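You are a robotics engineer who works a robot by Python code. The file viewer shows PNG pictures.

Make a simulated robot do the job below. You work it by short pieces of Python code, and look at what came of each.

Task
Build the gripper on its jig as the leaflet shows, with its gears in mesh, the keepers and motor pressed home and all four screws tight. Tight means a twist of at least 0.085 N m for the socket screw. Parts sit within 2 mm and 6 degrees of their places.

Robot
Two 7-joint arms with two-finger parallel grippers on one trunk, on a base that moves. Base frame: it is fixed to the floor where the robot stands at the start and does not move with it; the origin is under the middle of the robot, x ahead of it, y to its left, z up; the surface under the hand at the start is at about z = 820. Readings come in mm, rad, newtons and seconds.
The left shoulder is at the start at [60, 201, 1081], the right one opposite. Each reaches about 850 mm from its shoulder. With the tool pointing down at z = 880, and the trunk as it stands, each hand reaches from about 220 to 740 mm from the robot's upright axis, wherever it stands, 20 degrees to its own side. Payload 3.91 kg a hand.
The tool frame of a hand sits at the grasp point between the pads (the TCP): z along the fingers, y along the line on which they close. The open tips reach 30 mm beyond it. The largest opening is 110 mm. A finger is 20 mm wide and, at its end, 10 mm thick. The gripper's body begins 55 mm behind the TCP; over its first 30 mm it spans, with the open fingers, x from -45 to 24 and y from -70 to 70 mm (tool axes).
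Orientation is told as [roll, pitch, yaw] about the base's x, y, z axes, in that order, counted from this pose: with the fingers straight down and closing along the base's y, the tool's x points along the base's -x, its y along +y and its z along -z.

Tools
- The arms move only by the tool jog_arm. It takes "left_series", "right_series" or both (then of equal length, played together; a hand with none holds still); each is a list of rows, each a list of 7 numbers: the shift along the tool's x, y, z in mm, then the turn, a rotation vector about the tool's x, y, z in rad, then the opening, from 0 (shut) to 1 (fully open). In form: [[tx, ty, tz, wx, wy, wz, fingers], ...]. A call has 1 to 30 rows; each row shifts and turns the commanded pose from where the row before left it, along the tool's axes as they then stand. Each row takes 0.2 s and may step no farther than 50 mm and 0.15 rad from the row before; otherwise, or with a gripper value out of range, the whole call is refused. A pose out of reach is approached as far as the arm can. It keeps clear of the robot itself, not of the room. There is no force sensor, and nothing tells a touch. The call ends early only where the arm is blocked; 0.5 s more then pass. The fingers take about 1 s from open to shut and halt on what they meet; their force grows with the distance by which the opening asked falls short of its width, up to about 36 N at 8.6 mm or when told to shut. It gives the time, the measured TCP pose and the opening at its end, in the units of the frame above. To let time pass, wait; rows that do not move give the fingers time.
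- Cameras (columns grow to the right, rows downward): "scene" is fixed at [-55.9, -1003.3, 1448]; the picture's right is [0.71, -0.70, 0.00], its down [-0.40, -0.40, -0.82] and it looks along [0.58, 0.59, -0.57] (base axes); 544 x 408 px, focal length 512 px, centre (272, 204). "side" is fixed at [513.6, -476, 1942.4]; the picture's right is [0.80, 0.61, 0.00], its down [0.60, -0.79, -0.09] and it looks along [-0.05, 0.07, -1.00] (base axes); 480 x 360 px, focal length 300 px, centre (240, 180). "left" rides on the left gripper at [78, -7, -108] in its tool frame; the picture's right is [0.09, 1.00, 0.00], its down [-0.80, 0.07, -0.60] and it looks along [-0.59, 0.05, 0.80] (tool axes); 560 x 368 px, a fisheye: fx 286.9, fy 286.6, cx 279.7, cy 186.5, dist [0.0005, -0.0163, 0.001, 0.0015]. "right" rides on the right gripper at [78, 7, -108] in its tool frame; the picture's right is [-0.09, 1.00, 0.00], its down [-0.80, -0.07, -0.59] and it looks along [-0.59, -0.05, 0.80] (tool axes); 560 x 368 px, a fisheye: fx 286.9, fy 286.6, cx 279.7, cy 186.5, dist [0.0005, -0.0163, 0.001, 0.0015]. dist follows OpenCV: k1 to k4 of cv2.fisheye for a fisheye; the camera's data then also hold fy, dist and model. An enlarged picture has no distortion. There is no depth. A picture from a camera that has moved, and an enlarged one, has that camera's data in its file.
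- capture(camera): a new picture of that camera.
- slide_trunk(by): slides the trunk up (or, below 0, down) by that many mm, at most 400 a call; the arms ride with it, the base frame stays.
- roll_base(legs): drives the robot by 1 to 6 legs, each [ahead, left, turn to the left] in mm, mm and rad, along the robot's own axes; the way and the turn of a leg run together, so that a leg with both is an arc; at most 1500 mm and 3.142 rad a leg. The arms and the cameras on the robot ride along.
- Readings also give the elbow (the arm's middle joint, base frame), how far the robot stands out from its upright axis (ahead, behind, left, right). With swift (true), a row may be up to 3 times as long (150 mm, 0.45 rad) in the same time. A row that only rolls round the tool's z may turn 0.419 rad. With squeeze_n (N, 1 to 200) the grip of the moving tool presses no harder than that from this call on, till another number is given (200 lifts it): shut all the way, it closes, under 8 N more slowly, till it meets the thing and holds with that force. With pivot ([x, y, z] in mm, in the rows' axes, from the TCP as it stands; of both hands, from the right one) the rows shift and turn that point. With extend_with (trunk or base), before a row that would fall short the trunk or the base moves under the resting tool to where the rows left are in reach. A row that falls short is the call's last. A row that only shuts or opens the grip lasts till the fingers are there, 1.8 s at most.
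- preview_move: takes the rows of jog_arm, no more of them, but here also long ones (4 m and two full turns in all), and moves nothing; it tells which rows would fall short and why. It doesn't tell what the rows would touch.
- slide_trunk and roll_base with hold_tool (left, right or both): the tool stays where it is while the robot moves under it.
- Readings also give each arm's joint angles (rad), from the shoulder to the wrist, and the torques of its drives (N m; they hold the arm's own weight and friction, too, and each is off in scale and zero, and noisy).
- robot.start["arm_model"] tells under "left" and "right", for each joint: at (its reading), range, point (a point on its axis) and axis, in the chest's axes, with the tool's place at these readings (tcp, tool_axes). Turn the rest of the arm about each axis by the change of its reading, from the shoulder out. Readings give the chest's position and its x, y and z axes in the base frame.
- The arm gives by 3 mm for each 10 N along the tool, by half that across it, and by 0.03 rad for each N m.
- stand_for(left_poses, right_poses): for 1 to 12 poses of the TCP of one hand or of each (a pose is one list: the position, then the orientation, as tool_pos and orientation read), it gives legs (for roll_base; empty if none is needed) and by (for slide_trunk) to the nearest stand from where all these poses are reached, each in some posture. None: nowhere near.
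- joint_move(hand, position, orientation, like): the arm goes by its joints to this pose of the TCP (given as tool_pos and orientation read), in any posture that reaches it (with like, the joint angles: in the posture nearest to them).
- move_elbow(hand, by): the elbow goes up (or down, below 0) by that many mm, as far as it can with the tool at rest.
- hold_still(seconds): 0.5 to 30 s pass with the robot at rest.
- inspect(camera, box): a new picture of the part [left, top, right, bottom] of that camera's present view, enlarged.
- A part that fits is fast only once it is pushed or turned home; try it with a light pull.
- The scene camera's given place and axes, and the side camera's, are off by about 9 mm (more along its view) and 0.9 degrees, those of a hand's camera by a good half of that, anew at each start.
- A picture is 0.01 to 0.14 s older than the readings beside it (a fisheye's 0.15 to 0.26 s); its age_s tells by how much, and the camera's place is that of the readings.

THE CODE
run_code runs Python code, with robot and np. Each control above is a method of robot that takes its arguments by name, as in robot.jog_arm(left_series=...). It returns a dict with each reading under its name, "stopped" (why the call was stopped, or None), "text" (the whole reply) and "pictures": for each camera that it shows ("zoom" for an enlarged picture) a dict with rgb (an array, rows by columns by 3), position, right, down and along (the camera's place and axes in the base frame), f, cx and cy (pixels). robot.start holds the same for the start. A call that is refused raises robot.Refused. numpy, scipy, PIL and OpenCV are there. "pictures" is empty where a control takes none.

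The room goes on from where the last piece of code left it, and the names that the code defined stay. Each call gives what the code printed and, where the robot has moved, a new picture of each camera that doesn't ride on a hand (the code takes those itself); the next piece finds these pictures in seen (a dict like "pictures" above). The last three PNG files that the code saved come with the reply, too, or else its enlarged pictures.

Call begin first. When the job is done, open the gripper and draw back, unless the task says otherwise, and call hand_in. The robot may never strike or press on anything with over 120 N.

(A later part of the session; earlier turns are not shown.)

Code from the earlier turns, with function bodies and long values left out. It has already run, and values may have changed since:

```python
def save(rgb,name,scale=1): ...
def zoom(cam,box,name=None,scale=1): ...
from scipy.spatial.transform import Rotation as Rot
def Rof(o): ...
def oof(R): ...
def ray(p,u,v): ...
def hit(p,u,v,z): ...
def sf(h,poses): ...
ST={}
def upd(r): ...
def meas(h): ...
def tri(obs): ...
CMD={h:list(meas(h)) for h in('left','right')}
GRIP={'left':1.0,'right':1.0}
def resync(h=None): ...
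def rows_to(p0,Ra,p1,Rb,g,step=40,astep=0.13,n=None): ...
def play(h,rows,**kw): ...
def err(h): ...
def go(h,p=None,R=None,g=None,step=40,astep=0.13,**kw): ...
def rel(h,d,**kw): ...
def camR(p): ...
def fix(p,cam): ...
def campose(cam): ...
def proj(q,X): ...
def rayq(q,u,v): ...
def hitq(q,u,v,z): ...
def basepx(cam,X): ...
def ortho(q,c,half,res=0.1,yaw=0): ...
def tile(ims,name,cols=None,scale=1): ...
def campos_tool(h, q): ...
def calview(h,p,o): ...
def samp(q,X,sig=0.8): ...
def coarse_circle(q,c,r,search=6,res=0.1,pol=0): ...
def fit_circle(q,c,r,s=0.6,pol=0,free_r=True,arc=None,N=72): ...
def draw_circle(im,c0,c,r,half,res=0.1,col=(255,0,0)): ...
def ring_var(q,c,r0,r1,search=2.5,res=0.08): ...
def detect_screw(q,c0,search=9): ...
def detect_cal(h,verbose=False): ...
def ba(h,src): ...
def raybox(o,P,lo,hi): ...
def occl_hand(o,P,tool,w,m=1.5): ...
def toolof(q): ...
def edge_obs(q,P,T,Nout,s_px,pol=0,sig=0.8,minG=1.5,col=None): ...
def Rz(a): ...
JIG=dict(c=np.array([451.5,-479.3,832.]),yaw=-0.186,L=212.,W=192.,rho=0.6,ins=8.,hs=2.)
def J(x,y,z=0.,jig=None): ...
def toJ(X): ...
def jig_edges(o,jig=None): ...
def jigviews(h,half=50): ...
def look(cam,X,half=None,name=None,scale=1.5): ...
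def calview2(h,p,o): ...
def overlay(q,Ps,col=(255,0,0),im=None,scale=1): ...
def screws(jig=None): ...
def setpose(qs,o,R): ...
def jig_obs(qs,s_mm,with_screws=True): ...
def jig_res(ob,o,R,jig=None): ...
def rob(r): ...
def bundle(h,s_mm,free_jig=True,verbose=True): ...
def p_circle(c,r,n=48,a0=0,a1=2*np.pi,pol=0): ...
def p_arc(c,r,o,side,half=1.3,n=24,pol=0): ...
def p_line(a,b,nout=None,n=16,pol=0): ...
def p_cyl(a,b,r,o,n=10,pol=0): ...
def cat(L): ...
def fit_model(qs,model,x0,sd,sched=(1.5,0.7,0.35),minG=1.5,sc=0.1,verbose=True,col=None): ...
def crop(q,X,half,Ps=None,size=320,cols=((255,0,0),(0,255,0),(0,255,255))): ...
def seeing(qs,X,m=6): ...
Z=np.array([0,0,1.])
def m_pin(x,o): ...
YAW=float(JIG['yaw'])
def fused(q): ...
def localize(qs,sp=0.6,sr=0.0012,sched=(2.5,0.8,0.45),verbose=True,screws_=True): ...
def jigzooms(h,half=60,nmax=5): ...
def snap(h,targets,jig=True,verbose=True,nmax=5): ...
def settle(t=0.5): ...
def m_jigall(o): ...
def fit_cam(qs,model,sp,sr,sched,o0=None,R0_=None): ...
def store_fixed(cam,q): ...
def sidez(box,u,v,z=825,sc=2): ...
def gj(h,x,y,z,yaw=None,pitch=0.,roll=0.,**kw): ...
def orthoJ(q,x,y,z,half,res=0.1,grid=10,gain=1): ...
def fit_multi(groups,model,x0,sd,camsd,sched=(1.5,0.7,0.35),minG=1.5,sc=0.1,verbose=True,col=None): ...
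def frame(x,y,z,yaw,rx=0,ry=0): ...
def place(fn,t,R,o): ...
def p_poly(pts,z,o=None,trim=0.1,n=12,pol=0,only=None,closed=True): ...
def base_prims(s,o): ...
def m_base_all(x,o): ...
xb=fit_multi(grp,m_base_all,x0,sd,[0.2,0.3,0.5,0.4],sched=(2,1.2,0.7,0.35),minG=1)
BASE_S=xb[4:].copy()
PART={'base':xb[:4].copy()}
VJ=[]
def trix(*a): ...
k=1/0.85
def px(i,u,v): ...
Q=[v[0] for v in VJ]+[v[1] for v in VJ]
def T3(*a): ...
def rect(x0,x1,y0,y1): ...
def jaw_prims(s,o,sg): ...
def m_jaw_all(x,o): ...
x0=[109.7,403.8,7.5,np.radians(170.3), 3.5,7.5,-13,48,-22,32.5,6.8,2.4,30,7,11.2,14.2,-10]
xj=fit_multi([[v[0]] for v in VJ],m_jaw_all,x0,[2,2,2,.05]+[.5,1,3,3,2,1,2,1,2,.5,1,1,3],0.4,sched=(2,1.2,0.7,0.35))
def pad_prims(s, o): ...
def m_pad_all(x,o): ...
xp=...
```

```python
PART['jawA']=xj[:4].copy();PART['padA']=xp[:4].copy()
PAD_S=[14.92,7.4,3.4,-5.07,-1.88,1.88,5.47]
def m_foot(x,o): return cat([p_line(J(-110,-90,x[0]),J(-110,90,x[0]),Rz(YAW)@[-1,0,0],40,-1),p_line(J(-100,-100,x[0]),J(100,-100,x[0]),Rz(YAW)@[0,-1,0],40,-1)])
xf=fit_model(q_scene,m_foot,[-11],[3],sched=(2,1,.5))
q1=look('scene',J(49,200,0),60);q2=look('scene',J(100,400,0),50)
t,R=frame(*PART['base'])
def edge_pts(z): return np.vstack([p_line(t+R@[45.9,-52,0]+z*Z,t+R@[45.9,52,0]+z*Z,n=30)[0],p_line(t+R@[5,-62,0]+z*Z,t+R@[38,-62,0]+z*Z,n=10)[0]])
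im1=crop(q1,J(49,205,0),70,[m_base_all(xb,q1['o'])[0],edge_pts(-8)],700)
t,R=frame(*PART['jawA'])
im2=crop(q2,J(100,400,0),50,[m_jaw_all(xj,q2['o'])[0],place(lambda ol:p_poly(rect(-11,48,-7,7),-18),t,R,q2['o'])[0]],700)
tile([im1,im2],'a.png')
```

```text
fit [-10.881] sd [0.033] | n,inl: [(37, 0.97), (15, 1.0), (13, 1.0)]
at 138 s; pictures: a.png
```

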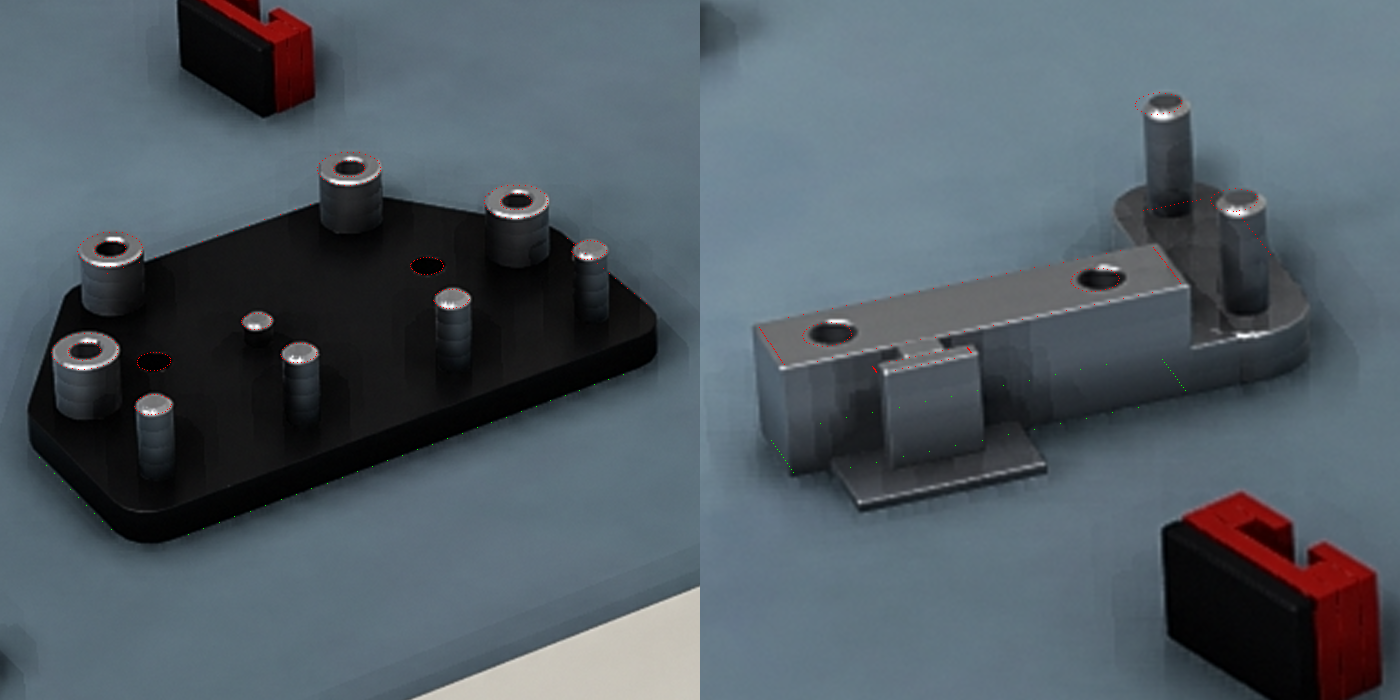

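```python
TZ=-11.6
CMD['left'][0]=CMD['left'][0]+[0.08,1.76,-0.8];CMD['left'][1]=Rot.from_rotvec([-.002,-.0012,.0011]).as_matrix()@CMD['left'][1]
CMD['right'][0]=CMD['right'][0]+[0.39,1.36,1.8];CMD['right'][1]=Rot.from_rotvec([-.001,.0004,-.0018]).as_matrix()@CMD['right'][1]
def vtool(h,verbose=False,nmax=4):
    qs=jigzooms(h,nmax=nmax);localize(qs,verbose=verbose);return toolof(qs[0])
def jerr(h,t): return (t[0]-CMD[h][0])@Rz(YAW),Rot.from_matrix(t[1]@CMD[h][1].T).as_rotvec()@Rz(YAW)*1000
gj('left',-50,200,110,0);gj('left',20,0,70,0);settle()
print('start',*jerr('left',vtool('left',True)))
for d in [(0.3,0,0),(0.3,0,0),(0.3,0,0),(-0.3,0,0),(-0.6,0,0),(0,0.3,0),(0,0.3,0),(0,-0.6,0),(0,0,-5),(0,0,-5),(0,0,-0.5),(0,0,10.5)]:
    rel('left',Rz(YAW)@d);settle()
    print(d,*jerr('left',vtool('left')),'| reading',jerr('left',meas('left'))[0],ST['chest position'])
settle(3);print('wait',*jerr('left',vtool('left')))
save(np.zeros((8,8,3)),'a.png')
```

```text
loc left shift [0.042 0.228 0.254] rot [ 0.212  0.498 -0.21 ] sides [ 0  0 96 35] screws 1 med 0.010 inl 0.99
start [-4.123  2.4   -1.246] [ 2.988 -2.75  -3.395]
(0.3, 0, 0) [-2.982  1.631 -1.958] [ 3.428 -2.456 -3.389] | reading [-3.879  0.282 -1.4  ] [-26.7, -377.0, 1080.9]
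(0.3, 0, 0) [-3.122  1.442 -1.635] [ 3.355 -2.696 -3.235] | reading [-4.044  0.104 -1.1  ] [-26.7, -377.0, 1080.9]
(0.3, 0, 0) [-3.222  1.356 -1.287] [ 2.696 -3.037 -3.286] | reading [-3.353  0.795 -1.3  ] [-26.7, -377.0, 1080.9]
(-0.3, 0, 0) [-3.721  0.318 -1.079] [ 2.815 -2.717 -3.426] | reading [-4.143  0.086 -0.8  ] [-26.7, -377.0, 1080.9]
(-0.6, 0, 0) [-3.121  0.351 -1.064] [ 2.842 -2.722 -3.328] | reading [-3.543  0.086 -0.8  ] [-26.7, -377.0, 1080.9]
(0, 0.3, 0) [-3.121  0.056 -1.07 ] [ 2.848 -2.726 -3.366] | reading [-3.543 -0.214 -0.8  ] [-26.7, -377.0, 1080.9]
(0, 0.3, 0) [-3.046  0.373 -1.818] [ 3.384 -2.724 -3.292] | reading [-2.901  0.418 -2.   ] [-26.7, -377.0, 1080.9]
(0, -0.6, 0) [-3.03   0.346 -1.586] [ 3.509 -2.55  -3.31 ] | reading [-3.729 -0.559 -1.3  ] [-26.8, -377.1, 1080.9]
(0, 0, -5) [-3.06   1.024 -1.273] [ 2.489 -2.539 -3.432] | reading [-3.67   0.774 -1.4  ] [-26.7, -377.0, 1080.9]
(0, 0, -5) [-2.429  1.362 -2.213] [ 2.338 -2.733 -3.338] | reading [-2.311  1.126 -0.9  ] [-26.7, -377.1, 1080.9]
(0, 0, -0.5) [-2.007  0.467 -1.377] [ 2.992 -2.736 -3.334] | reading [-3.007  0.49  -1.   ] [-26.7, -377.1, 1080.9]
(0, 0, 10.5) [-1.112  0.477 -1.692] [ 2.026 -2.597 -3.13 ] | reading [-1.754  0.314 -1.5  ] [-26.7, -377.0, 1080.9]
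wait [-1.184  0.476 -1.84 ] [ 2.099 -2.381 -3.337]
at 158 s; pictures: scene, side, a.png
```

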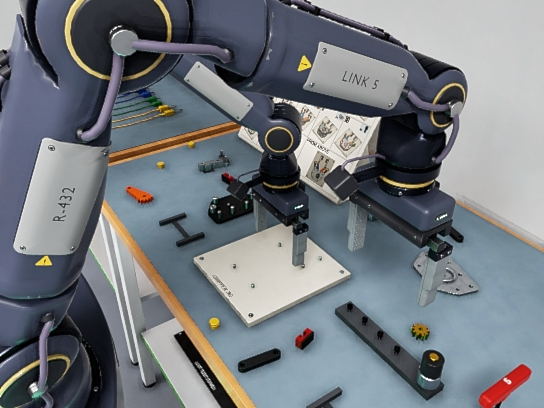

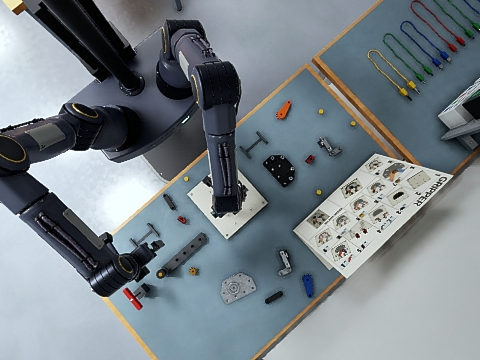

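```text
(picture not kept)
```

```python
gj('left',60,0,70,0);settle()
print('start',*jerr('left',vtool('left',True)),ST['left_joint angles'])
for i in range(5):
    rel('left',[0,0,10]);rel('left',[0,0,-10]);settle()
    print('fast',*jerr('left',vtool('left',nmax=3)),ST['left_joint angles'],ST['time_s'])
for i in range(5):
    rel('left',[0,0,10]);rel('left',[0,0,-10],step=1);settle()
    print('slow',*jerr('left',vtool('left',nmax=3)),ST['left_joint angles'],ST['time_s'])
save(np.zeros((8,8,3)),'a.png')
```

```text
loc left shift [-0.218 -0.462  0.08 ] rot [-0.849  0.592 -0.044] sides [62  0 37 34] screws 0 med 0.010 inl 1.00
start [-2.843 -0.061 -2.238] [ 3.951 -2.52  -3.179] [-0.456, 1.073, -0.094, 1.243, -0.291, 0.988, 0.59]
fast [-3.378 -0.047 -2.304] [ 4.483 -2.804 -3.356] [-0.456, 1.072, -0.096, 1.244, -0.291, 0.986, 0.59] 160.4
fast [-1.838  0.268 -1.144] [ 4.296 -2.223 -2.994] [-0.456, 1.072, -0.096, 1.239, -0.29, 0.991, 0.588] 162.2
fast [-1.876 -0.275 -0.42 ] [ 4.352 -1.98  -3.04 ] [-0.456, 1.072, -0.096, 1.237, -0.288, 0.993, 0.586] 163.9
fast [-2.363 -0.286 -1.331] [ 4.404 -1.292 -2.495] [-0.457, 1.073, -0.098, 1.239, -0.288, 0.99, 0.588] 165.6
fast [-2.354 -0.082 -1.002] [ 4.311 -1.646 -2.567] [-0.457, 1.072, -0.098, 1.241, -0.288, 0.99, 0.586] 167.5
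slow [-2.235  0.665 -1.673] [ 3.626 -2.477 -3.112] [-0.443, 1.068, -0.073, 1.243, -0.312, 0.995, 0.602] 170.9
slow [-1.989 -0.125 -2.285] [ 3.753 -2.061 -2.766] [-0.445, 1.072, -0.073, 1.239, -0.312, 0.995, 0.602] 174.3
slow [-2.112 -0.2   -2.037] [ 4.221 -2.048 -2.898] [-0.445, 1.07, -0.075, 1.239, -0.311, 0.995, 0.602] 177.6
slow [-3.295 -0.766 -1.204] [ 4.19  -2.459 -2.703] [-0.447, 1.07, -0.075, 1.243, -0.311, 0.993, 0.602] 180.9
slow [-2.037  0.35  -1.314] [ 4.089 -2.739 -3.067] [-0.445, 1.068, -0.077, 1.241, -0.309, 0.995, 0.6] 184.5
at 184 s; pictures: scene, side, a.png
```

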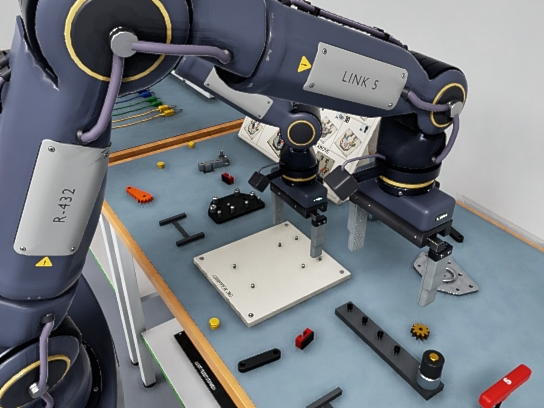

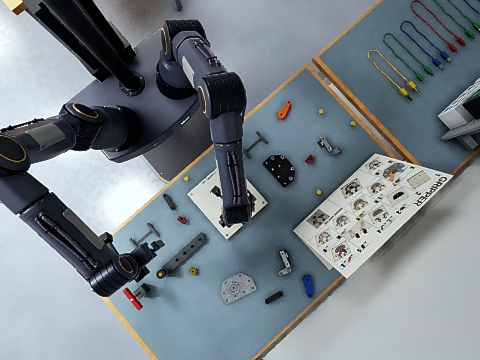

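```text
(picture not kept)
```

```python
def ftool(h):
    p=robot.capture(camera=h)['pictures'][h];q=fix(p,h);q['tool']=meas(h);q['o'],q['R']=fused(q);ftool.q=q;return toolof(q)
def sync(h,t=None,gain=1.0):
    t=t or ftool(h);e=jerr(h,t)
    CMD[h][0]=CMD[h][0]+gain*(t[0]-CMD[h][0])
    CMD[h][1]=Rot.from_rotvec(gain*Rot.from_matrix(t[1]@CMD[h][1].T).as_rotvec()).as_matrix()@CMD[h][1]
    return e
def grip(h,w,**kw):
    g=float(np.clip(w/110,0,1));r=play(h,[[0,0,0,0,0,0,g]],**kw);settle(0.5);return ST[h+'_width']
def tj(h):
    p,R=meas(h);o=oof(R);return toJ(p).round(1),np.round([o[0],o[1],(o[2]-YAW+np.pi)%(2*np.pi)-np.pi],3)
def blank(): save(np.zeros((8,8,3)),'a.png')
def m_base(x,o): return place(lambda ol:base_prims(BASE_S,ol),*frame(*x),o)
gj('left',48.7,222,110,0);sync('left');gj('left',48.7,222,50,0);settle();print(sync('left',gain=0.7))
gj('left',48.7,222,TZ+31.3,0,step=15);settle();print(jerr('left',ftool('left')))
q=look('scene',J(49,215,0),80);tile([q['rgb'],ftool.q['rgb']],'a.png')
```

```text
(array([ 0.865,  0.463, -1.135]), array([-0.741, -2.443, -4.525]))
(array([ 0.029, -1.381,  0.037]), array([1.594, 2.371, 4.059]))
at 189 s; pictures: scene, side, a.png
```

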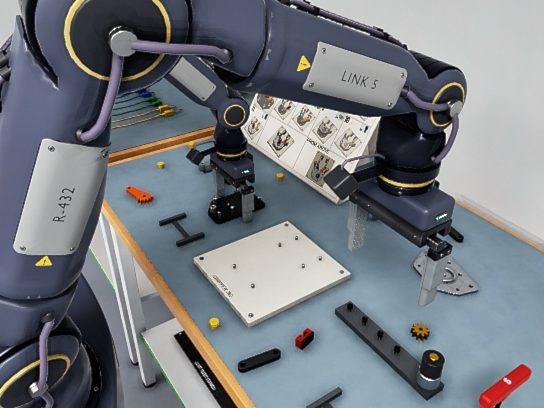

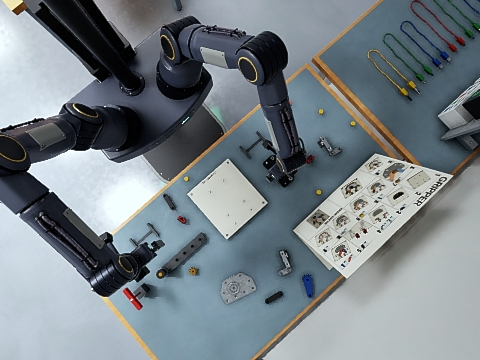

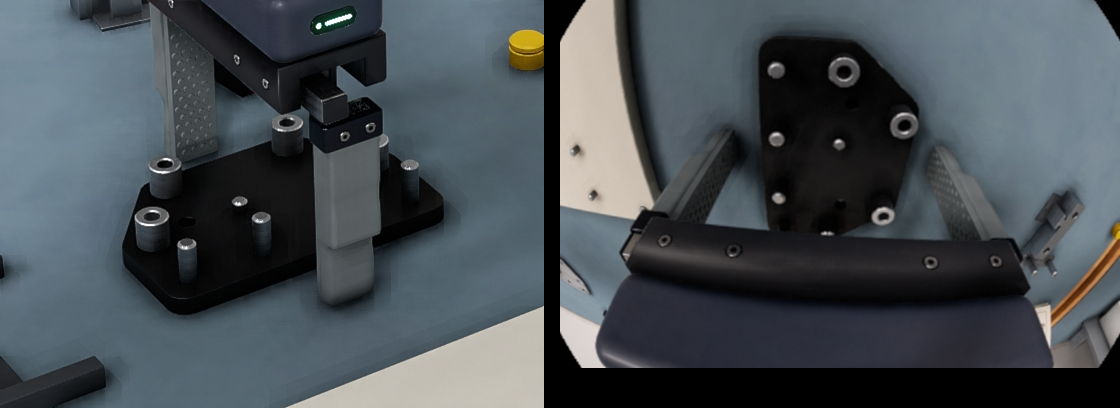

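```python
print('width',grip('left',0))
rel('left',[0,0,8],step=8);rel('left',[0,0,42],step=21);settle();print(ST['left_width'])
HELD={}
def pose_of(t,R):
    Rj=Rz(YAW).T@R;zz=Rj[:,2];ax=np.cross(Z,zz);s=np.linalg.norm(ax);tilt=ax/(s+1e-12)*np.arcsin(min(1,s))
    Ry=Rot.from_rotvec(-tilt).as_matrix()@Rj
    return np.r_[toJ(t),np.arctan2(Ry[1,0],Ry[0,0]),tilt[:2]]
def held_pose(h,tool): t,R=HELD[h];return pose_of(tool[0]+tool[1]@t,tool[1]@R)
def set_held(h,tool,x):
    t,R=frame(*x);HELD[h]=(tool[1].T@(t-tool[0]),tool[1].T@R)
def mk(prims): return lambda x,o:place(prims,*frame(*x),o)
m_base=mk(lambda ol:base_prims(BASE_S,ol))
set_held('left',toolof(ftool.q),PART['base'])
tool=ftool('left');x0=held_pose('left',tool);t,R=frame(*x0)
qs=snap('left',[t+R@[x,y,5] for x,y in[(20,-40),(-10,-30),(20,15),(-10,25)]],jig=False)
x0=held_pose('left',toolof(qs[0]));print(x0)
x=fit_model(qs,m_base,x0,[3,3,3,.05,.05,.05],sched=(2.5,1.2,.6,.3),minG=1);set_held('left',toolof(qs[0]),x);print(HELD['left'])
tile([overlay(q,m_base(x,q['o'])[0]) for q in qs],'a.png',2,0.8)
```

```text
width 79.4
79.4
[ 46.848 227.859  46.247  -1.57    0.      0.004]
fit [ 47.323 226.825  46.7    -1.57    0.002   0.002] sd [0.024 0.011 0.036 0.    0.001 0.001] | n,inl: [(103, 0.93), (137, 0.89), (93, 0.85), (85, 0.8)]
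(array([-0.52 ,  6.259, 22.755]), array([[ 0.005, -1.   ,  0.004],
       [-1.   , -0.005,  0.   ],
       [-0.   , -0.004, -1.   ]]))
at 193 s; pictures: scene, side, a.png
```

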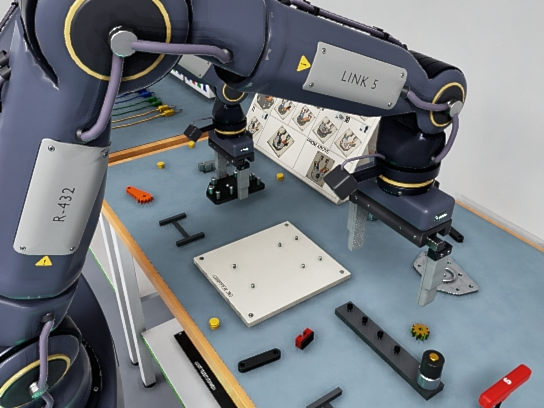

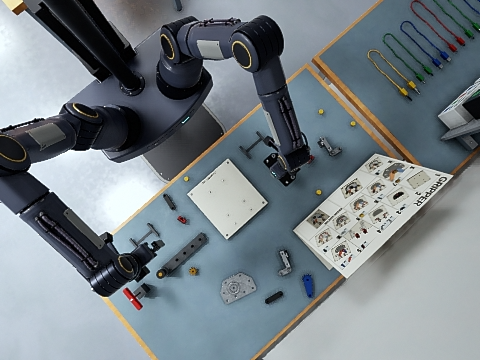

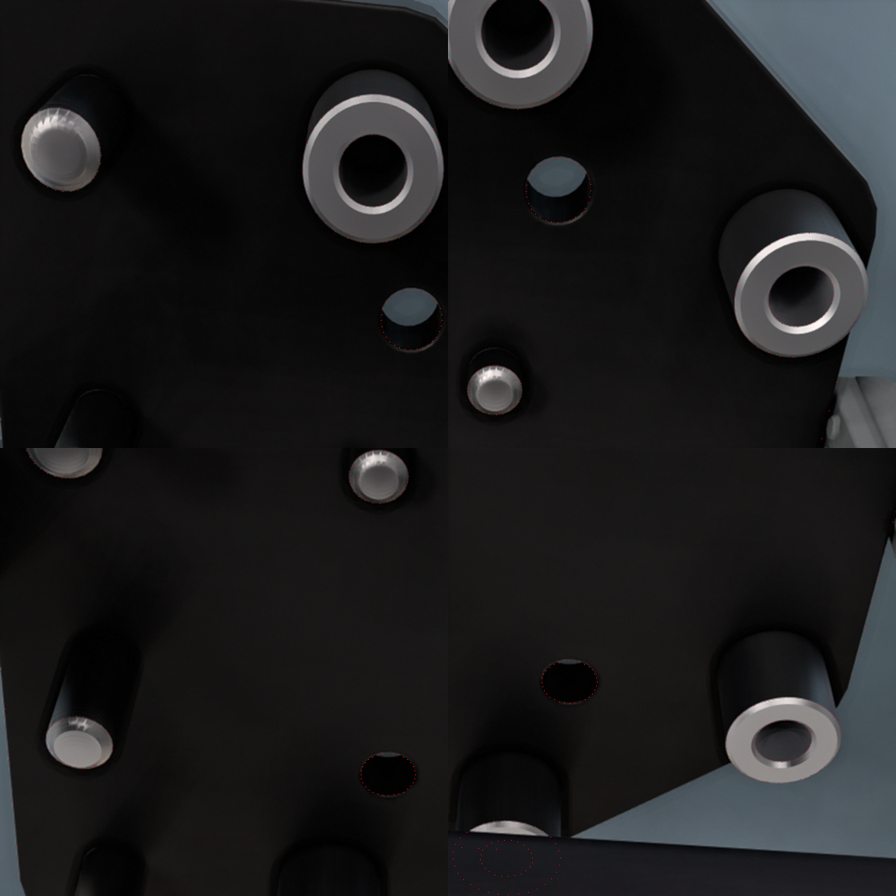

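```python
def tool_for(h,x,y,z,yaw,rx=0,ry=0):
    t,R=frame(x,y,z,yaw,rx,ry);th,Rh=HELD[h];Rt=R@Rh.T;return t-Rt@th,Rt
def part_to(h,*x,**kw): return go(h,*tool_for(h,*x),**kw)
def see_held(h,model,pts,sd=(1,1,1,.02,.02,.02),jig=True,extra=(),sched=(1.2,.6,.3),update=True,verbose=False,nmax=4,**kw):
    tool=ftool(h);t,R=frame(*held_pose(h,tool))
    qs=snap(h,[(t+R@np.array(p[:3],float),p[3] if len(p)>3 else None) for p in pts],jig=jig,verbose=verbose,nmax=nmax);tool=toolof(qs[0])
    x0=held_pose(h,tool);x=fit_model(qs+list(extra),model,x0,sd,sched=sched,verbose=verbose,**kw)
    inl=np.mean(np.abs(np.concatenate(fit_model.e))<0.12)
    print('part',x[:3].round(2),'yaw %.4f tilt'%x[3],x[4:].round(4),'| slip',(x-x0)[:3].round(2),'inl %.2f'%inl,'| tool-cmd',jerr(h,tool)[0].round(2))
    if update:set_held(h,tool,x)
    see_held.qs=qs;see_held.tool=tool;see_held.x=x
    return x
BP=[(20,-40,5),(-10,-30,5),(0,20,5)]
part_to('left',-20,120,70,-0.8);part_to('left',-58.9,0,50,0);sync('left');part_to('left',-58.9,0,19,0);settle()
x=see_held('left',m_base,BP,verbose=True,minG=1)
q=look('scene',J(-58,0,15),70);tile([overlay(q,m_base(x,q['o'])[0]),ftool.q['rgb']],'a.png')
print(ST['left_joint angles'])
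```

```text
loc left shift [ 0.272  0.029 -0.009] rot [ 0.191 -0.108  0.347] sides [82 47  0 41] screws 2 med 0.017 inl 0.99
fit [-58.483  -0.601  18.482   0.001  -0.      0.003] sd [0.02  0.029 0.05  0.    0.001 0.001] | n,inl: [(103, 0.88), (143, 0.83), (51, 0.71)]
part [-58.48  -0.6   18.48] yaw 0.0011 tilt [-0.     0.003] | slip [-0.02  0.02  0.02] inl 0.83 | tool-cmd [ 0.49 -0.58 -0.56]
[-0.799, 1.004, -0.442, 1.691, 0.117, 0.675, 2.005]
at 198 s; pictures: scene, side, a.png
```

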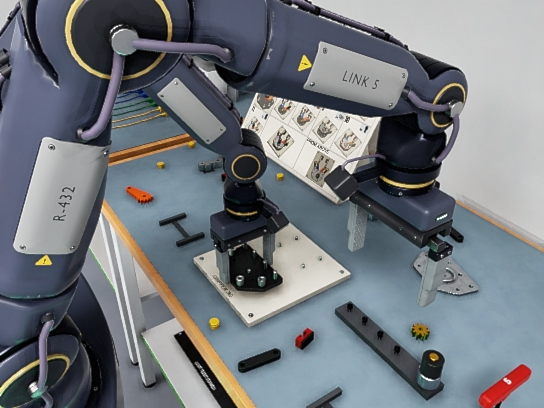

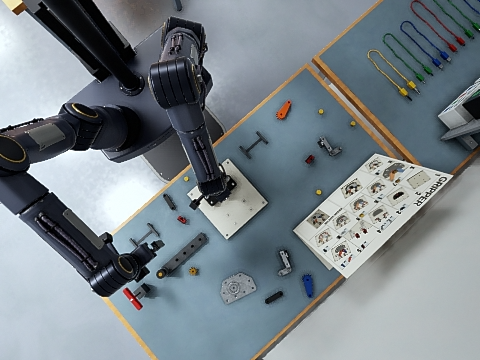

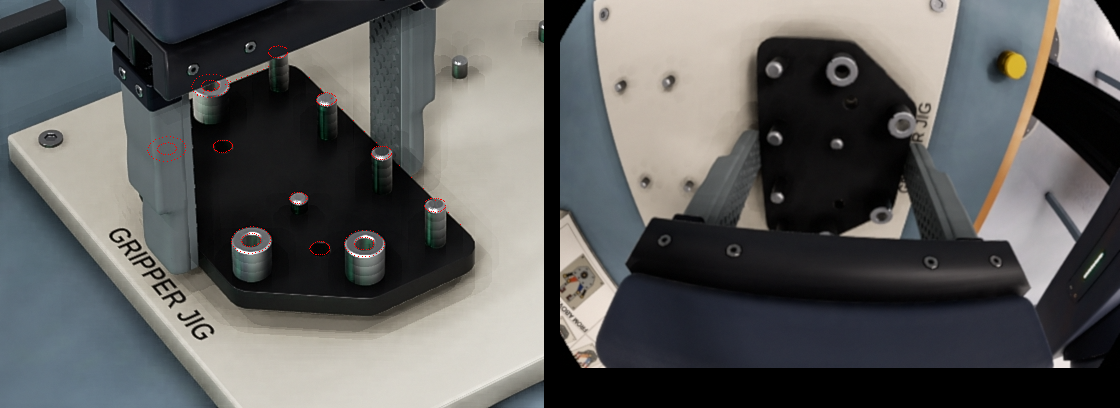

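```python
sync('left',see_held.tool,0.6)
part_to('left',-58.9,0,12.5,0,step=2);settle();x=see_held('left',m_base,BP,minG=1)
if x[2]<14.5 and abs(x[4])<0.02 and abs(x[5])<0.02:
    sync('left',see_held.tool,0.5);part_to('left',-58.9,0,7.7,0,step=2);settle();x=see_held('left',m_base,BP,minG=1)
q=look('scene',J(-58,0,15),70);tile([overlay(q,m_base(x,q['o'])[0])],'a.png')
```

```text
part [-58.75  -0.15  12.57] yaw 0.0005 tilt [-0.001  0.002] | slip [ 0.02  0.02 -0.09] inl 0.86 | tool-cmd [ 0.2  -0.17  0.14]
part [-58.87  -0.2    8.37] yaw 0.0005 tilt [0.001 0.003] | slip [-0.   -0.    0.06] inl 0.84 | tool-cmd [ 0.06 -0.19  0.6 ]
at 202 s; pictures: scene, side, a.png
```

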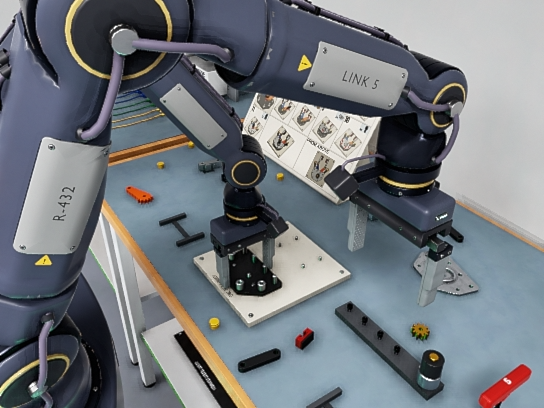

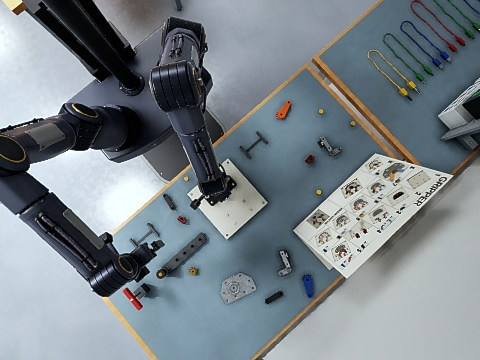

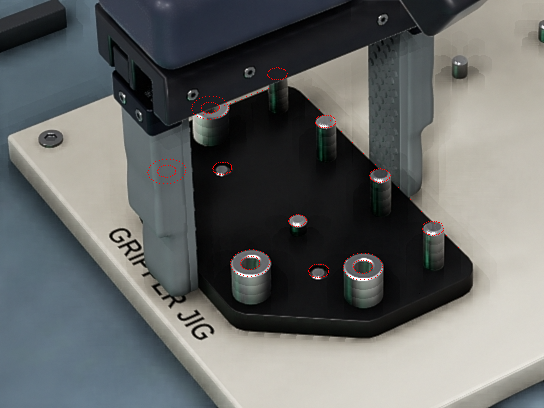

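```python
grip('left',95);rel('left',[0,0,50],step=25);settle()
t,R=frame(-58.9,0,8,0)
qs=snap('left',[t+R@np.array(p) for p in[(20,-40,5),(-10,-30,5),(10,30,5)]])
x=fit_model(qs,m_base,[-58.9,0,8,0,0,0],[1,1,1,.02,.02,.02],sched=(1.2,.6,.3),minG=1);PART['base']=x
print(sync('left',toolof(qs[0])))
tile([overlay(q,m_base(x,q['o'])[0]) for q in qs],'a.png',3,0.7)
```

```text
loc left shift [ 0.278 -0.084 -0.258] rot [ 0.409 -0.115  0.63 ] sides [89 76  0 38] screws 3 med 0.017 inl 1.00
fit [-58.814  -0.105   8.446   0.001   0.001   0.002] sd [0.012 0.022 0.044 0.    0.001 0.001] | n,inl: [(160, 0.84), (173, 0.87), (142, 0.82)]
(array([ 0.244, -1.076, -0.66 ]), array([ 7.973, -1.641,  0.477]))
at 204 s; pictures: scene, side, a.png
```

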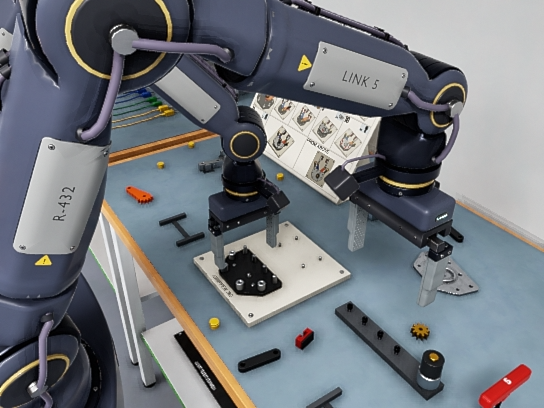

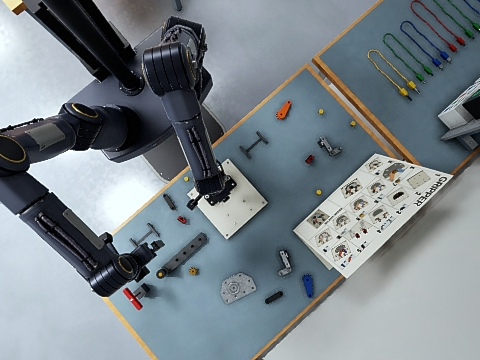

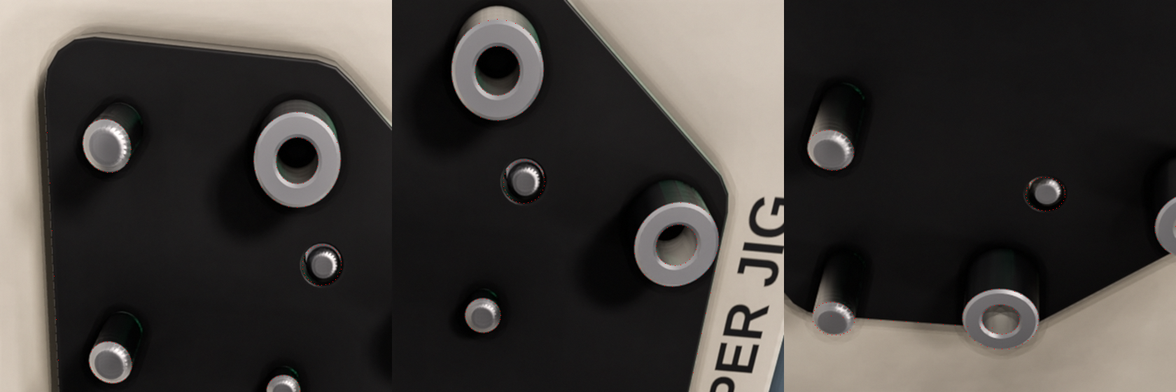

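```python
TZ=-11.9
def preview(h,poses):
    p0,Ra=CMD[h];rows=[]
    for x,y,z,yaw,*pr in poses:
        p1=J(x,y,z);Rb=Rof([pr[1] if len(pr)>1 else 0,pr[0] if pr else 0,YAW+yaw]);rows+=rows_to(p0,Ra,p1,Rb,GRIP[h],n=1);p0,Ra=p1,Rb
    return robot.preview_move(**{h+'_series':rows})['text']
t,R=frame(*PART['jawA']);gA=toJ(t+R@[7,0,0]);yA=PART['jawA'][3];print(gA,yA)
print(preview('left',[(0,200,110,1.57),(gA[0],gA[1],100,yA),(gA[0],gA[1],24,yA),(gA[0],gA[1],100,yA),(50,200,100,1.5),(54,-38,70,0),(54,-38,36,0)]))
blank()
```

```text
[102.771 404.839   6.877] 2.971309918974708
every row is in reach
at 204 s; pictures: scene, side, a.png
```

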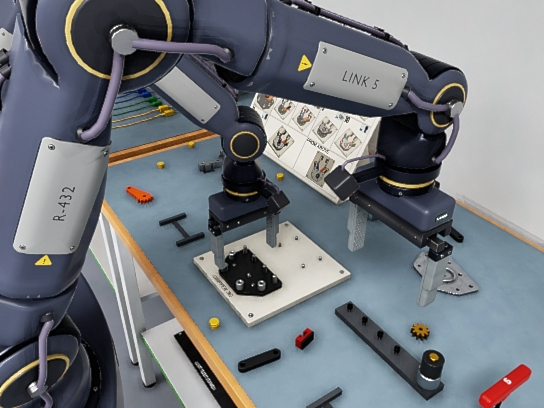

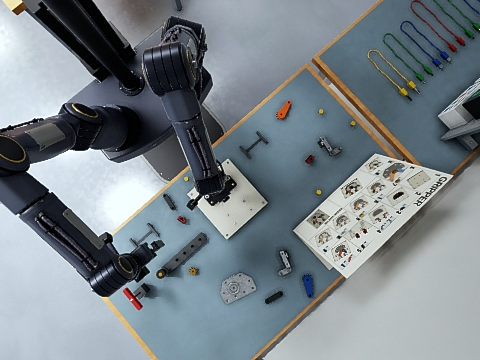

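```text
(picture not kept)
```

```python
gj('left',0,200,110,1.57);gj('left',gA[0],gA[1],100,yA,g=40/110);sync('left');gj('left',gA[0],gA[1],70,yA);settle()
t,R=frame(*PART['jawA'])
v=snap('left',[t+R@[30,3,0],t+R@[-15,-14,0]],jig=False)
def jaw_prims(s,o,sg):
    rh,hw,xa,xb,px,py,ph,pr,rx,rl,ry0,ry1,zl=s
    L=[p_circle([x,0,0],rh,32) for x in(0,40)]
    L+=[p_poly(rect(xa,xb,-hw,hw),0,o,0.06,24,0)]
    for y in(0,-py*sg): L+=[p_cyl([px,y,ph-9],[px,y,ph-2],3.5,o,8),p_circle([px,y,ph],pr,24)]
    L+=[p_poly(rect(rx-rl,rx+rl,sg*ry0,sg*ry1),0,o,0.15,10,0)]
    return cat(L)
x0=xj.copy();x0[4+4]=-21.3;x0[4+5]=32.5;x0[4+6]=7.6;x0[4+7]=2.3
xj2=fit_multi([[w[0]] for w in VJ]+[v],m_jaw_all,x0,[2,2,2,.05]+[.5,1,3,3,1,.3,1,.3,2,.5,1,1,3],[.4,.4,.4,.6],sched=(1.2,0.7,0.35))
tile([overlay(q,m_jaw_all(xj2,q['o'])[0]) for q in v],'a.png')
```

```text
fit [109.706 403.621   6.69    2.971   3.433   6.91  -10.93   49.406 -21.293  32.539   8.746   3.225  29.989   6.978  10.877  13.915  -6.64 ] 
 sd [0.225 0.22  0.314 0.001 0.019 0.023 0.05  0.105 0.073 0.099 0.128 0.043 0.048 0.034 0.062 0.053 3.   ] 
 cams [-0.01, -0.05, -0.09, -0.02, 0.08, 0.15, 0.02, -0.08, -0.07, 0.02, 0.11, 0.06] n,inl: [(257, 0.75), (169, 0.67), (234, 0.78), (48, 0.35)]
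at 210 s; pictures: scene, side, a.png
```

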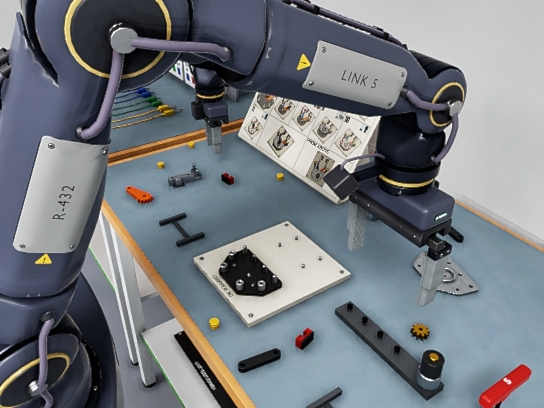

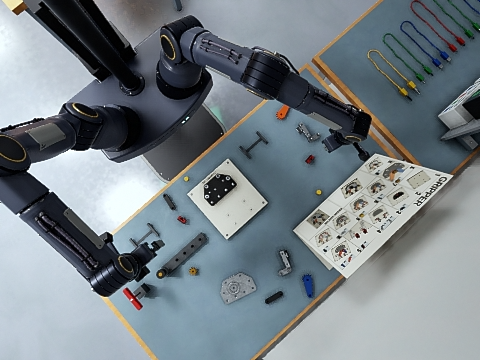

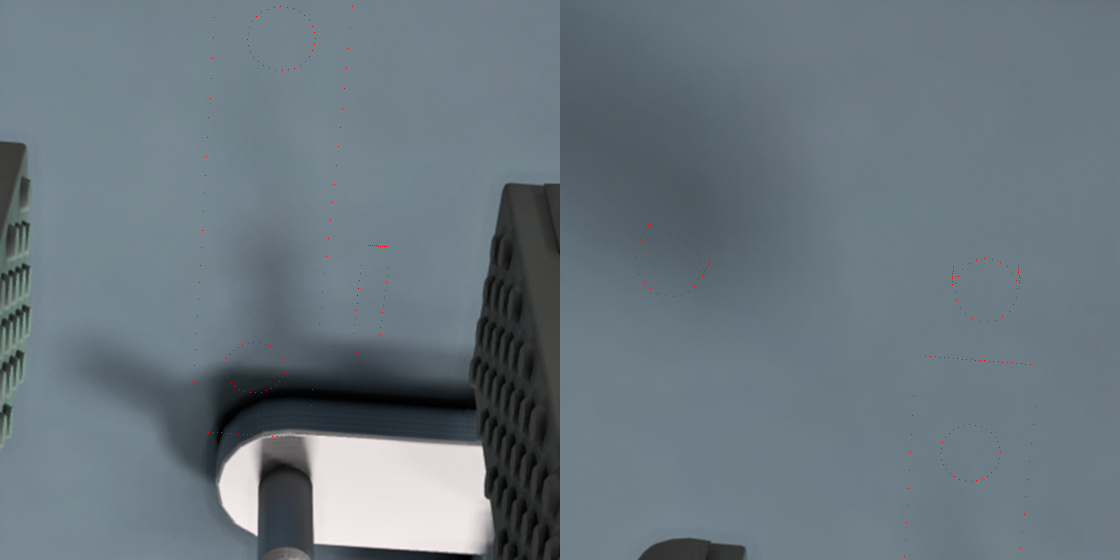

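```python
print(tj('left'),ST['left_joint angles'],ST['left_width'],ST['left_elbow'],ST['chest position'],ST['robot x, y, heading'])
q1=look('scene',J(50,380,0),170);q2=look('side',J(50,380,0),170);f=ftool('left')
tile([q1['rgb'],q2['rgb'],ftool.q['rgb']],'a.png',2,1.2)
```

```text
(array([101.4, 406.2,  69.8]), array([0.006, 0.003, 2.966])) [-0.035, 1.03, -0.801, 1.054, 0.394, 1.098, 2.416] 39.4 [363.3, -197.7, 1247.3] [-25.2, -375.2, 1081.4] [-25.4, -375.6, -0.19]
at 210 s; pictures: a.png
```

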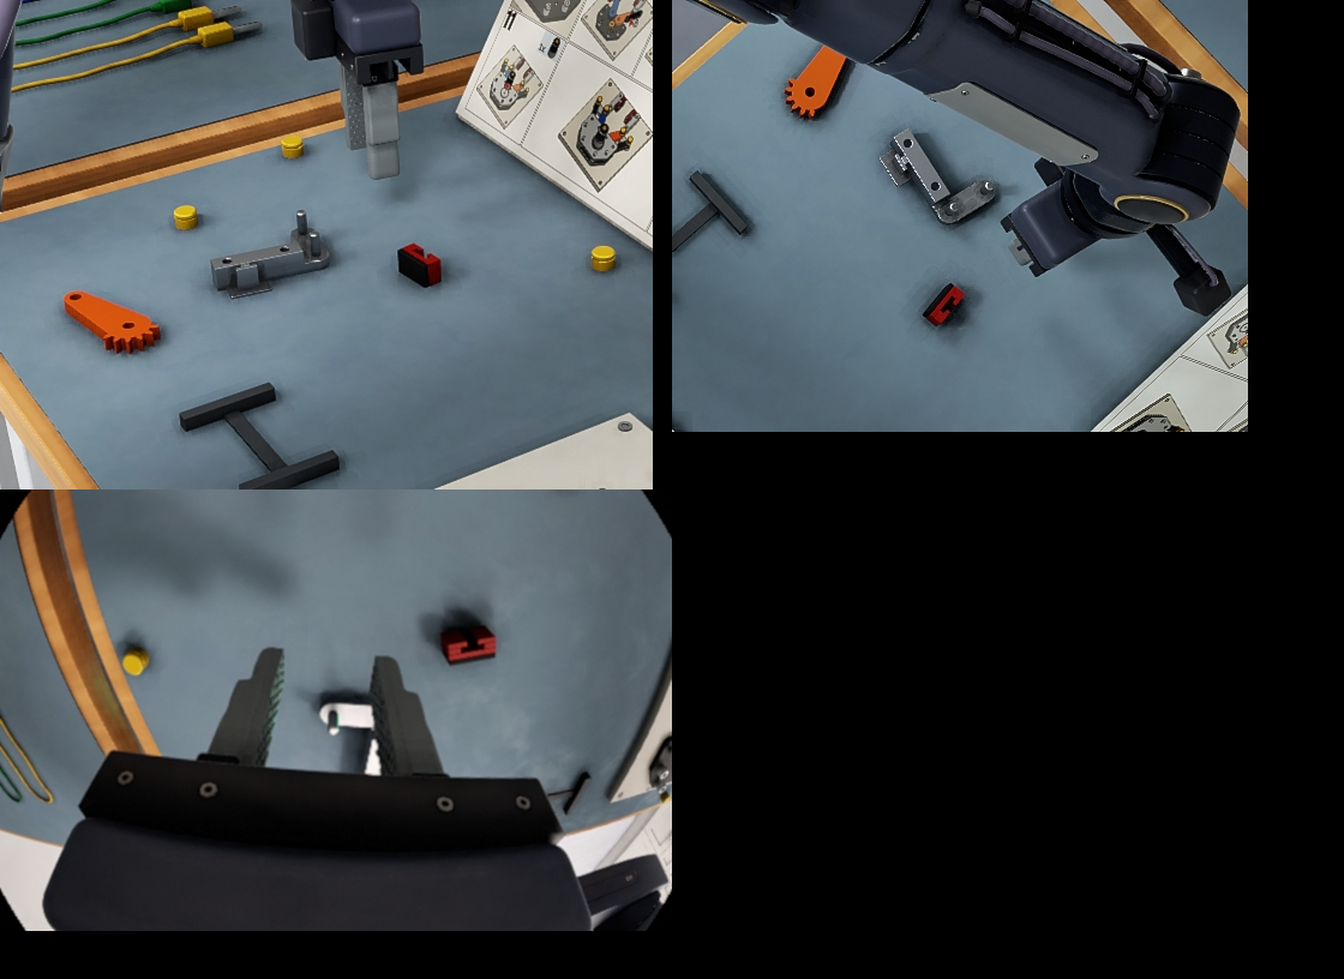

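```python
a=toJ(hitq(q2,(907-672)/1.2,143/1.2,JIG['c'][2]+6.5));b=toJ(hitq(q2,(936-672)/1.2,185/1.2,JIG['c'][2]+6.5));print(a,b,np.arctan2(*(a-b)[[1,0]]))
JAW_S=np.array([3.43,6.91,-10.93,49.4,-21.3,32.5,7.9,2.3,30,6.98,11.05,13.92,-10])
m_jawR=mk(lambda ol:jaw_prims(JAW_S,ol,1));m_jawL=mk(lambda ol:jaw_prims(JAW_S,ol,-1))
x0=np.r_[b[:2],6.5,np.arctan2(*(a-b)[[1,0]]),0,0]
x=fit_model([q2],m_jawR,x0,[3,3,.01,.05,1e-4,1e-4],sched=(2,1))
t,R=frame(*x);gA=toJ(t+R@[7,0,0]);yA=x[3]
gj('left',gA[0],gA[1],70,yA);settle()
v=snap('left',[t+R@[30,3,0],t+R@[-15,-14,0]],jig=False)
x=fit_model(v,m_jawR,x,[3,3,.5,.05,1e-4,1e-4],sched=(2.5,1.2,.6,.3))
tile([overlay(q,m_jawR(x,q['o'])[0]) for q in v],'a.png')
```

```text
[-20.278 386.387   6.5  ] [ 19.33  380.628   6.5  ] 2.9971984899288935
fit [ 19.057 379.414   6.5     2.961   0.      0.   ] sd [0.037 0.045 0.01  0.002 0.    0.   ] | n,inl: [(279, 0.2)]
fit [ 18.032 379.888   7.119   2.96   -0.     -0.   ] sd [0.047 0.015 0.083 0.001 0.    0.   ] | n,inl: [(173, 0.55), (151, 0.32)]
at 212 s; pictures: scene, side, a.png
```

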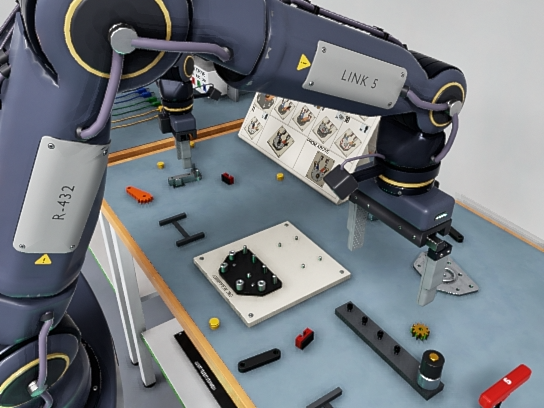

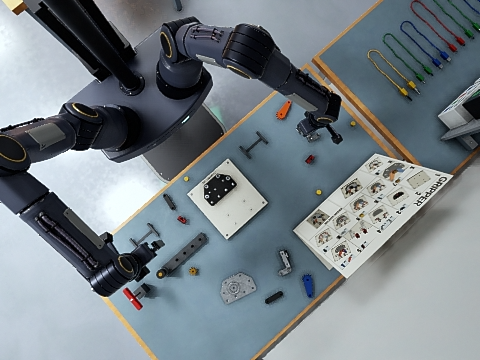

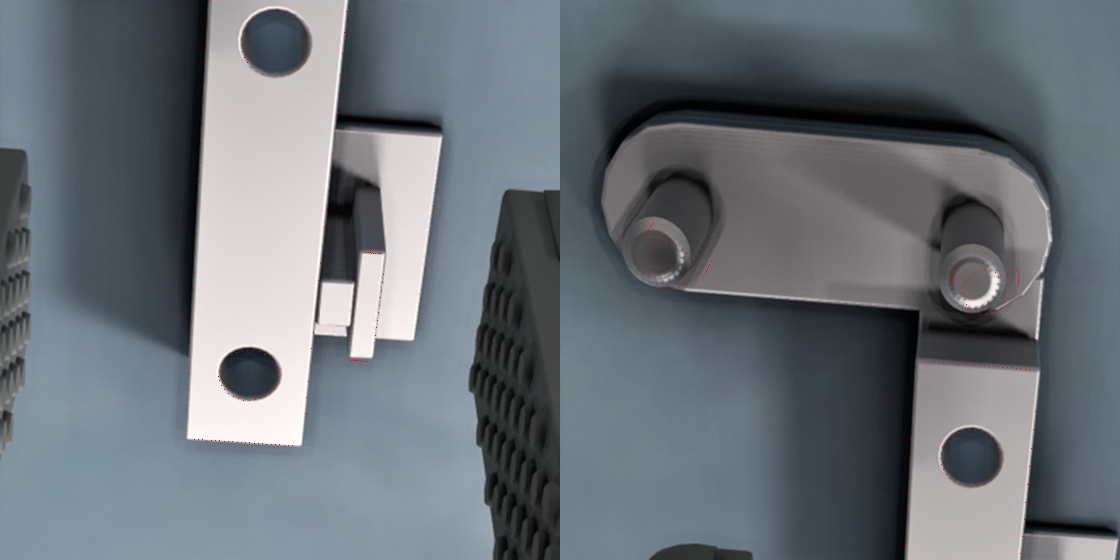

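```python
def jaw_prims(s,o,sg):
    rh,hw,xa,xb,px,py,ph,pr,rx,rl,ry0,ry1,y0=s
    L=[p_circle([x,0,0],rh,32) for x in(0,40)]
    L+=[p_poly(rect(xa,xb,-hw,hw),0,o,0.06,24,0)]
    for y in(y0*sg,(y0-py)*sg): L+=[p_cyl([px,y,ph-9],[px,y,ph-2],3.5,o,8),p_circle([px,y,ph],pr,24)]
    L+=[p_poly(rect(rx-rl,rx+rl,sg*ry0,sg*ry1),0,o,0.15,10,0)]
    return cat(L)
JAW_S[-1]=-1;JAW_S[3]=49
xj2=fit_multi([[w[0]] for w in VJ],m_jaw_all,np.r_[xj[:4],JAW_S],[2,2,2,.05]+[.5,1,3,.3,1,.1,1,.3,2,.5,1,1,1],.4,sched=(0.7,0.35))
JAW_S=xj2[4:].copy()
x=fit_model(v,m_jawR,x,[3,3,.5,.05,1e-4,1e-4],sched=(1.2,.6,.3))
tile([overlay(q,m_jawR(x,q['o'])[0]) for q in v],'a.png')
```

```text
fit [109.691 403.576   6.681   2.97    3.434   6.907 -10.933  49.309 -21.959  32.525   7.775   2.498  29.974   6.977  10.873  13.912  -1.504] 
 sd [0.239 0.236 0.324 0.001 0.02  0.023 0.049 0.14  0.071 0.067 0.11  0.032 0.051 0.035 0.061 0.052 0.059] 
 cams [0.03, -0.02, -0.1, -0.03, 0.03, 0.13, -0.01, -0.01, -0.03] n,inl: [(259, 0.83), (170, 0.7), (234, 0.86)]
fit [ 18.113 379.835   7.342   2.959  -0.      0.   ] sd [0.033 0.013 0.063 0.001 0.    0.   ] | n,inl: [(173, 0.6), (154, 0.5)]
at 212 s; pictures: a.png
```

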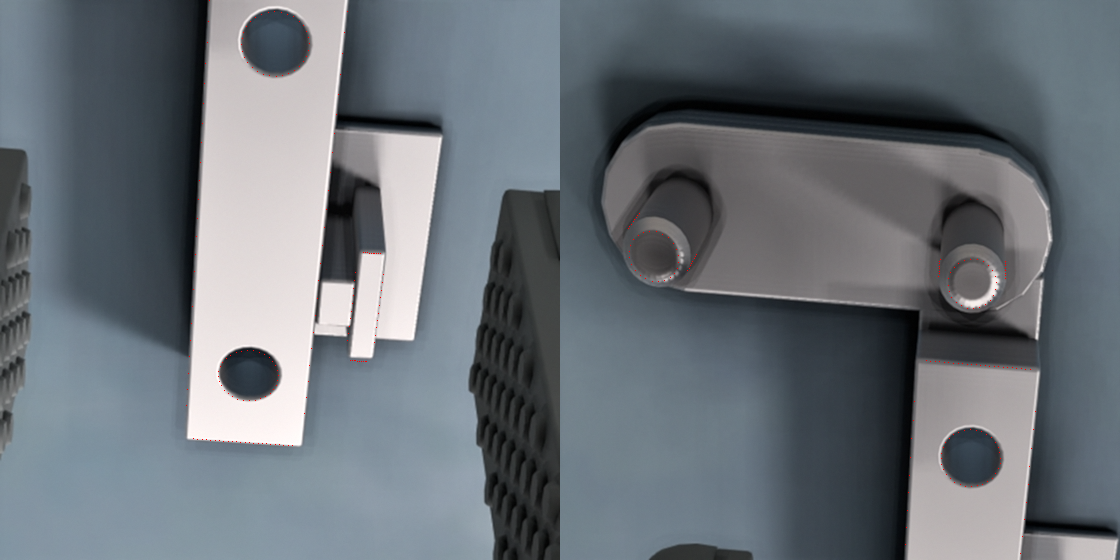

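```python
def pick(h,x,gp,ztcp,yaw_off=0,pitch=0,lift=45,tool=None,sq=None,pre=14):
    """x: the part's pose as just seen from `tool`; gp: grasp point in the part's frame"""
    t,R=frame(*x);g=toJ(t+R@np.array([gp[0],gp[1],0.]))
    if tool is not None: sync(h,tool,0.8)
    dx=np.array([np.cos(x[3]+yaw_off),np.sin(x[3]+yaw_off)])*np.tan(pitch)*0
    gj(h,g[0],g[1],ztcp+pre,x[3]+yaw_off,pitch,step=20);settle();sync(h,gain=0.4)
    gj(h,g[0],g[1],ztcp,x[3]+yaw_off,pitch,step=7);settle()
    tl=ftool(h);print('at grasp',jerr(h,tl)[0].round(2));pick.q=ftool.q
    w=grip(h,0,**({} if sq is None else {'squeeze_n':sq}));set_held(h,tl,x)
    if lift: rel(h,[0,0,6],step=6);rel(h,[0,0,lift-6],step=20);settle()
    print('width',w,ST[h+'_width'])
JPTS=[(32,3,0),(-15,-14,3)]
pick('left',x,(7,0),TZ+35,tool=toolof(v[0]))
x=see_held('left',m_jawR,JPTS,sd=(2,2,2,.05,.03,.03),jig=False,sched=(2.5,1.2,.6,.3));print(HELD['left'])
tile([overlay(q,m_jawR(x,q['o'])[0]) for q in see_held.qs],'a.png')
```

```text
at grasp [ 0.77  0.   -0.77]
width 13.5 13.5
part [ 19.43 379.98  53.35] yaw 2.9532 tilt [-0.013 -0.018] | slip [ 0.78 -0.28  0.85] inl 0.60 | tool-cmd [ 1.33  0.44 -0.6 ]
(array([ 7.095,  0.261, 14.116]), array([[-1.   , -0.005, -0.024],
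       [-0.005,  1.   , -0.008],
       [ 0.024, -0.008, -1.   ]]))
at 218 s; pictures: scene, side, a.png
```

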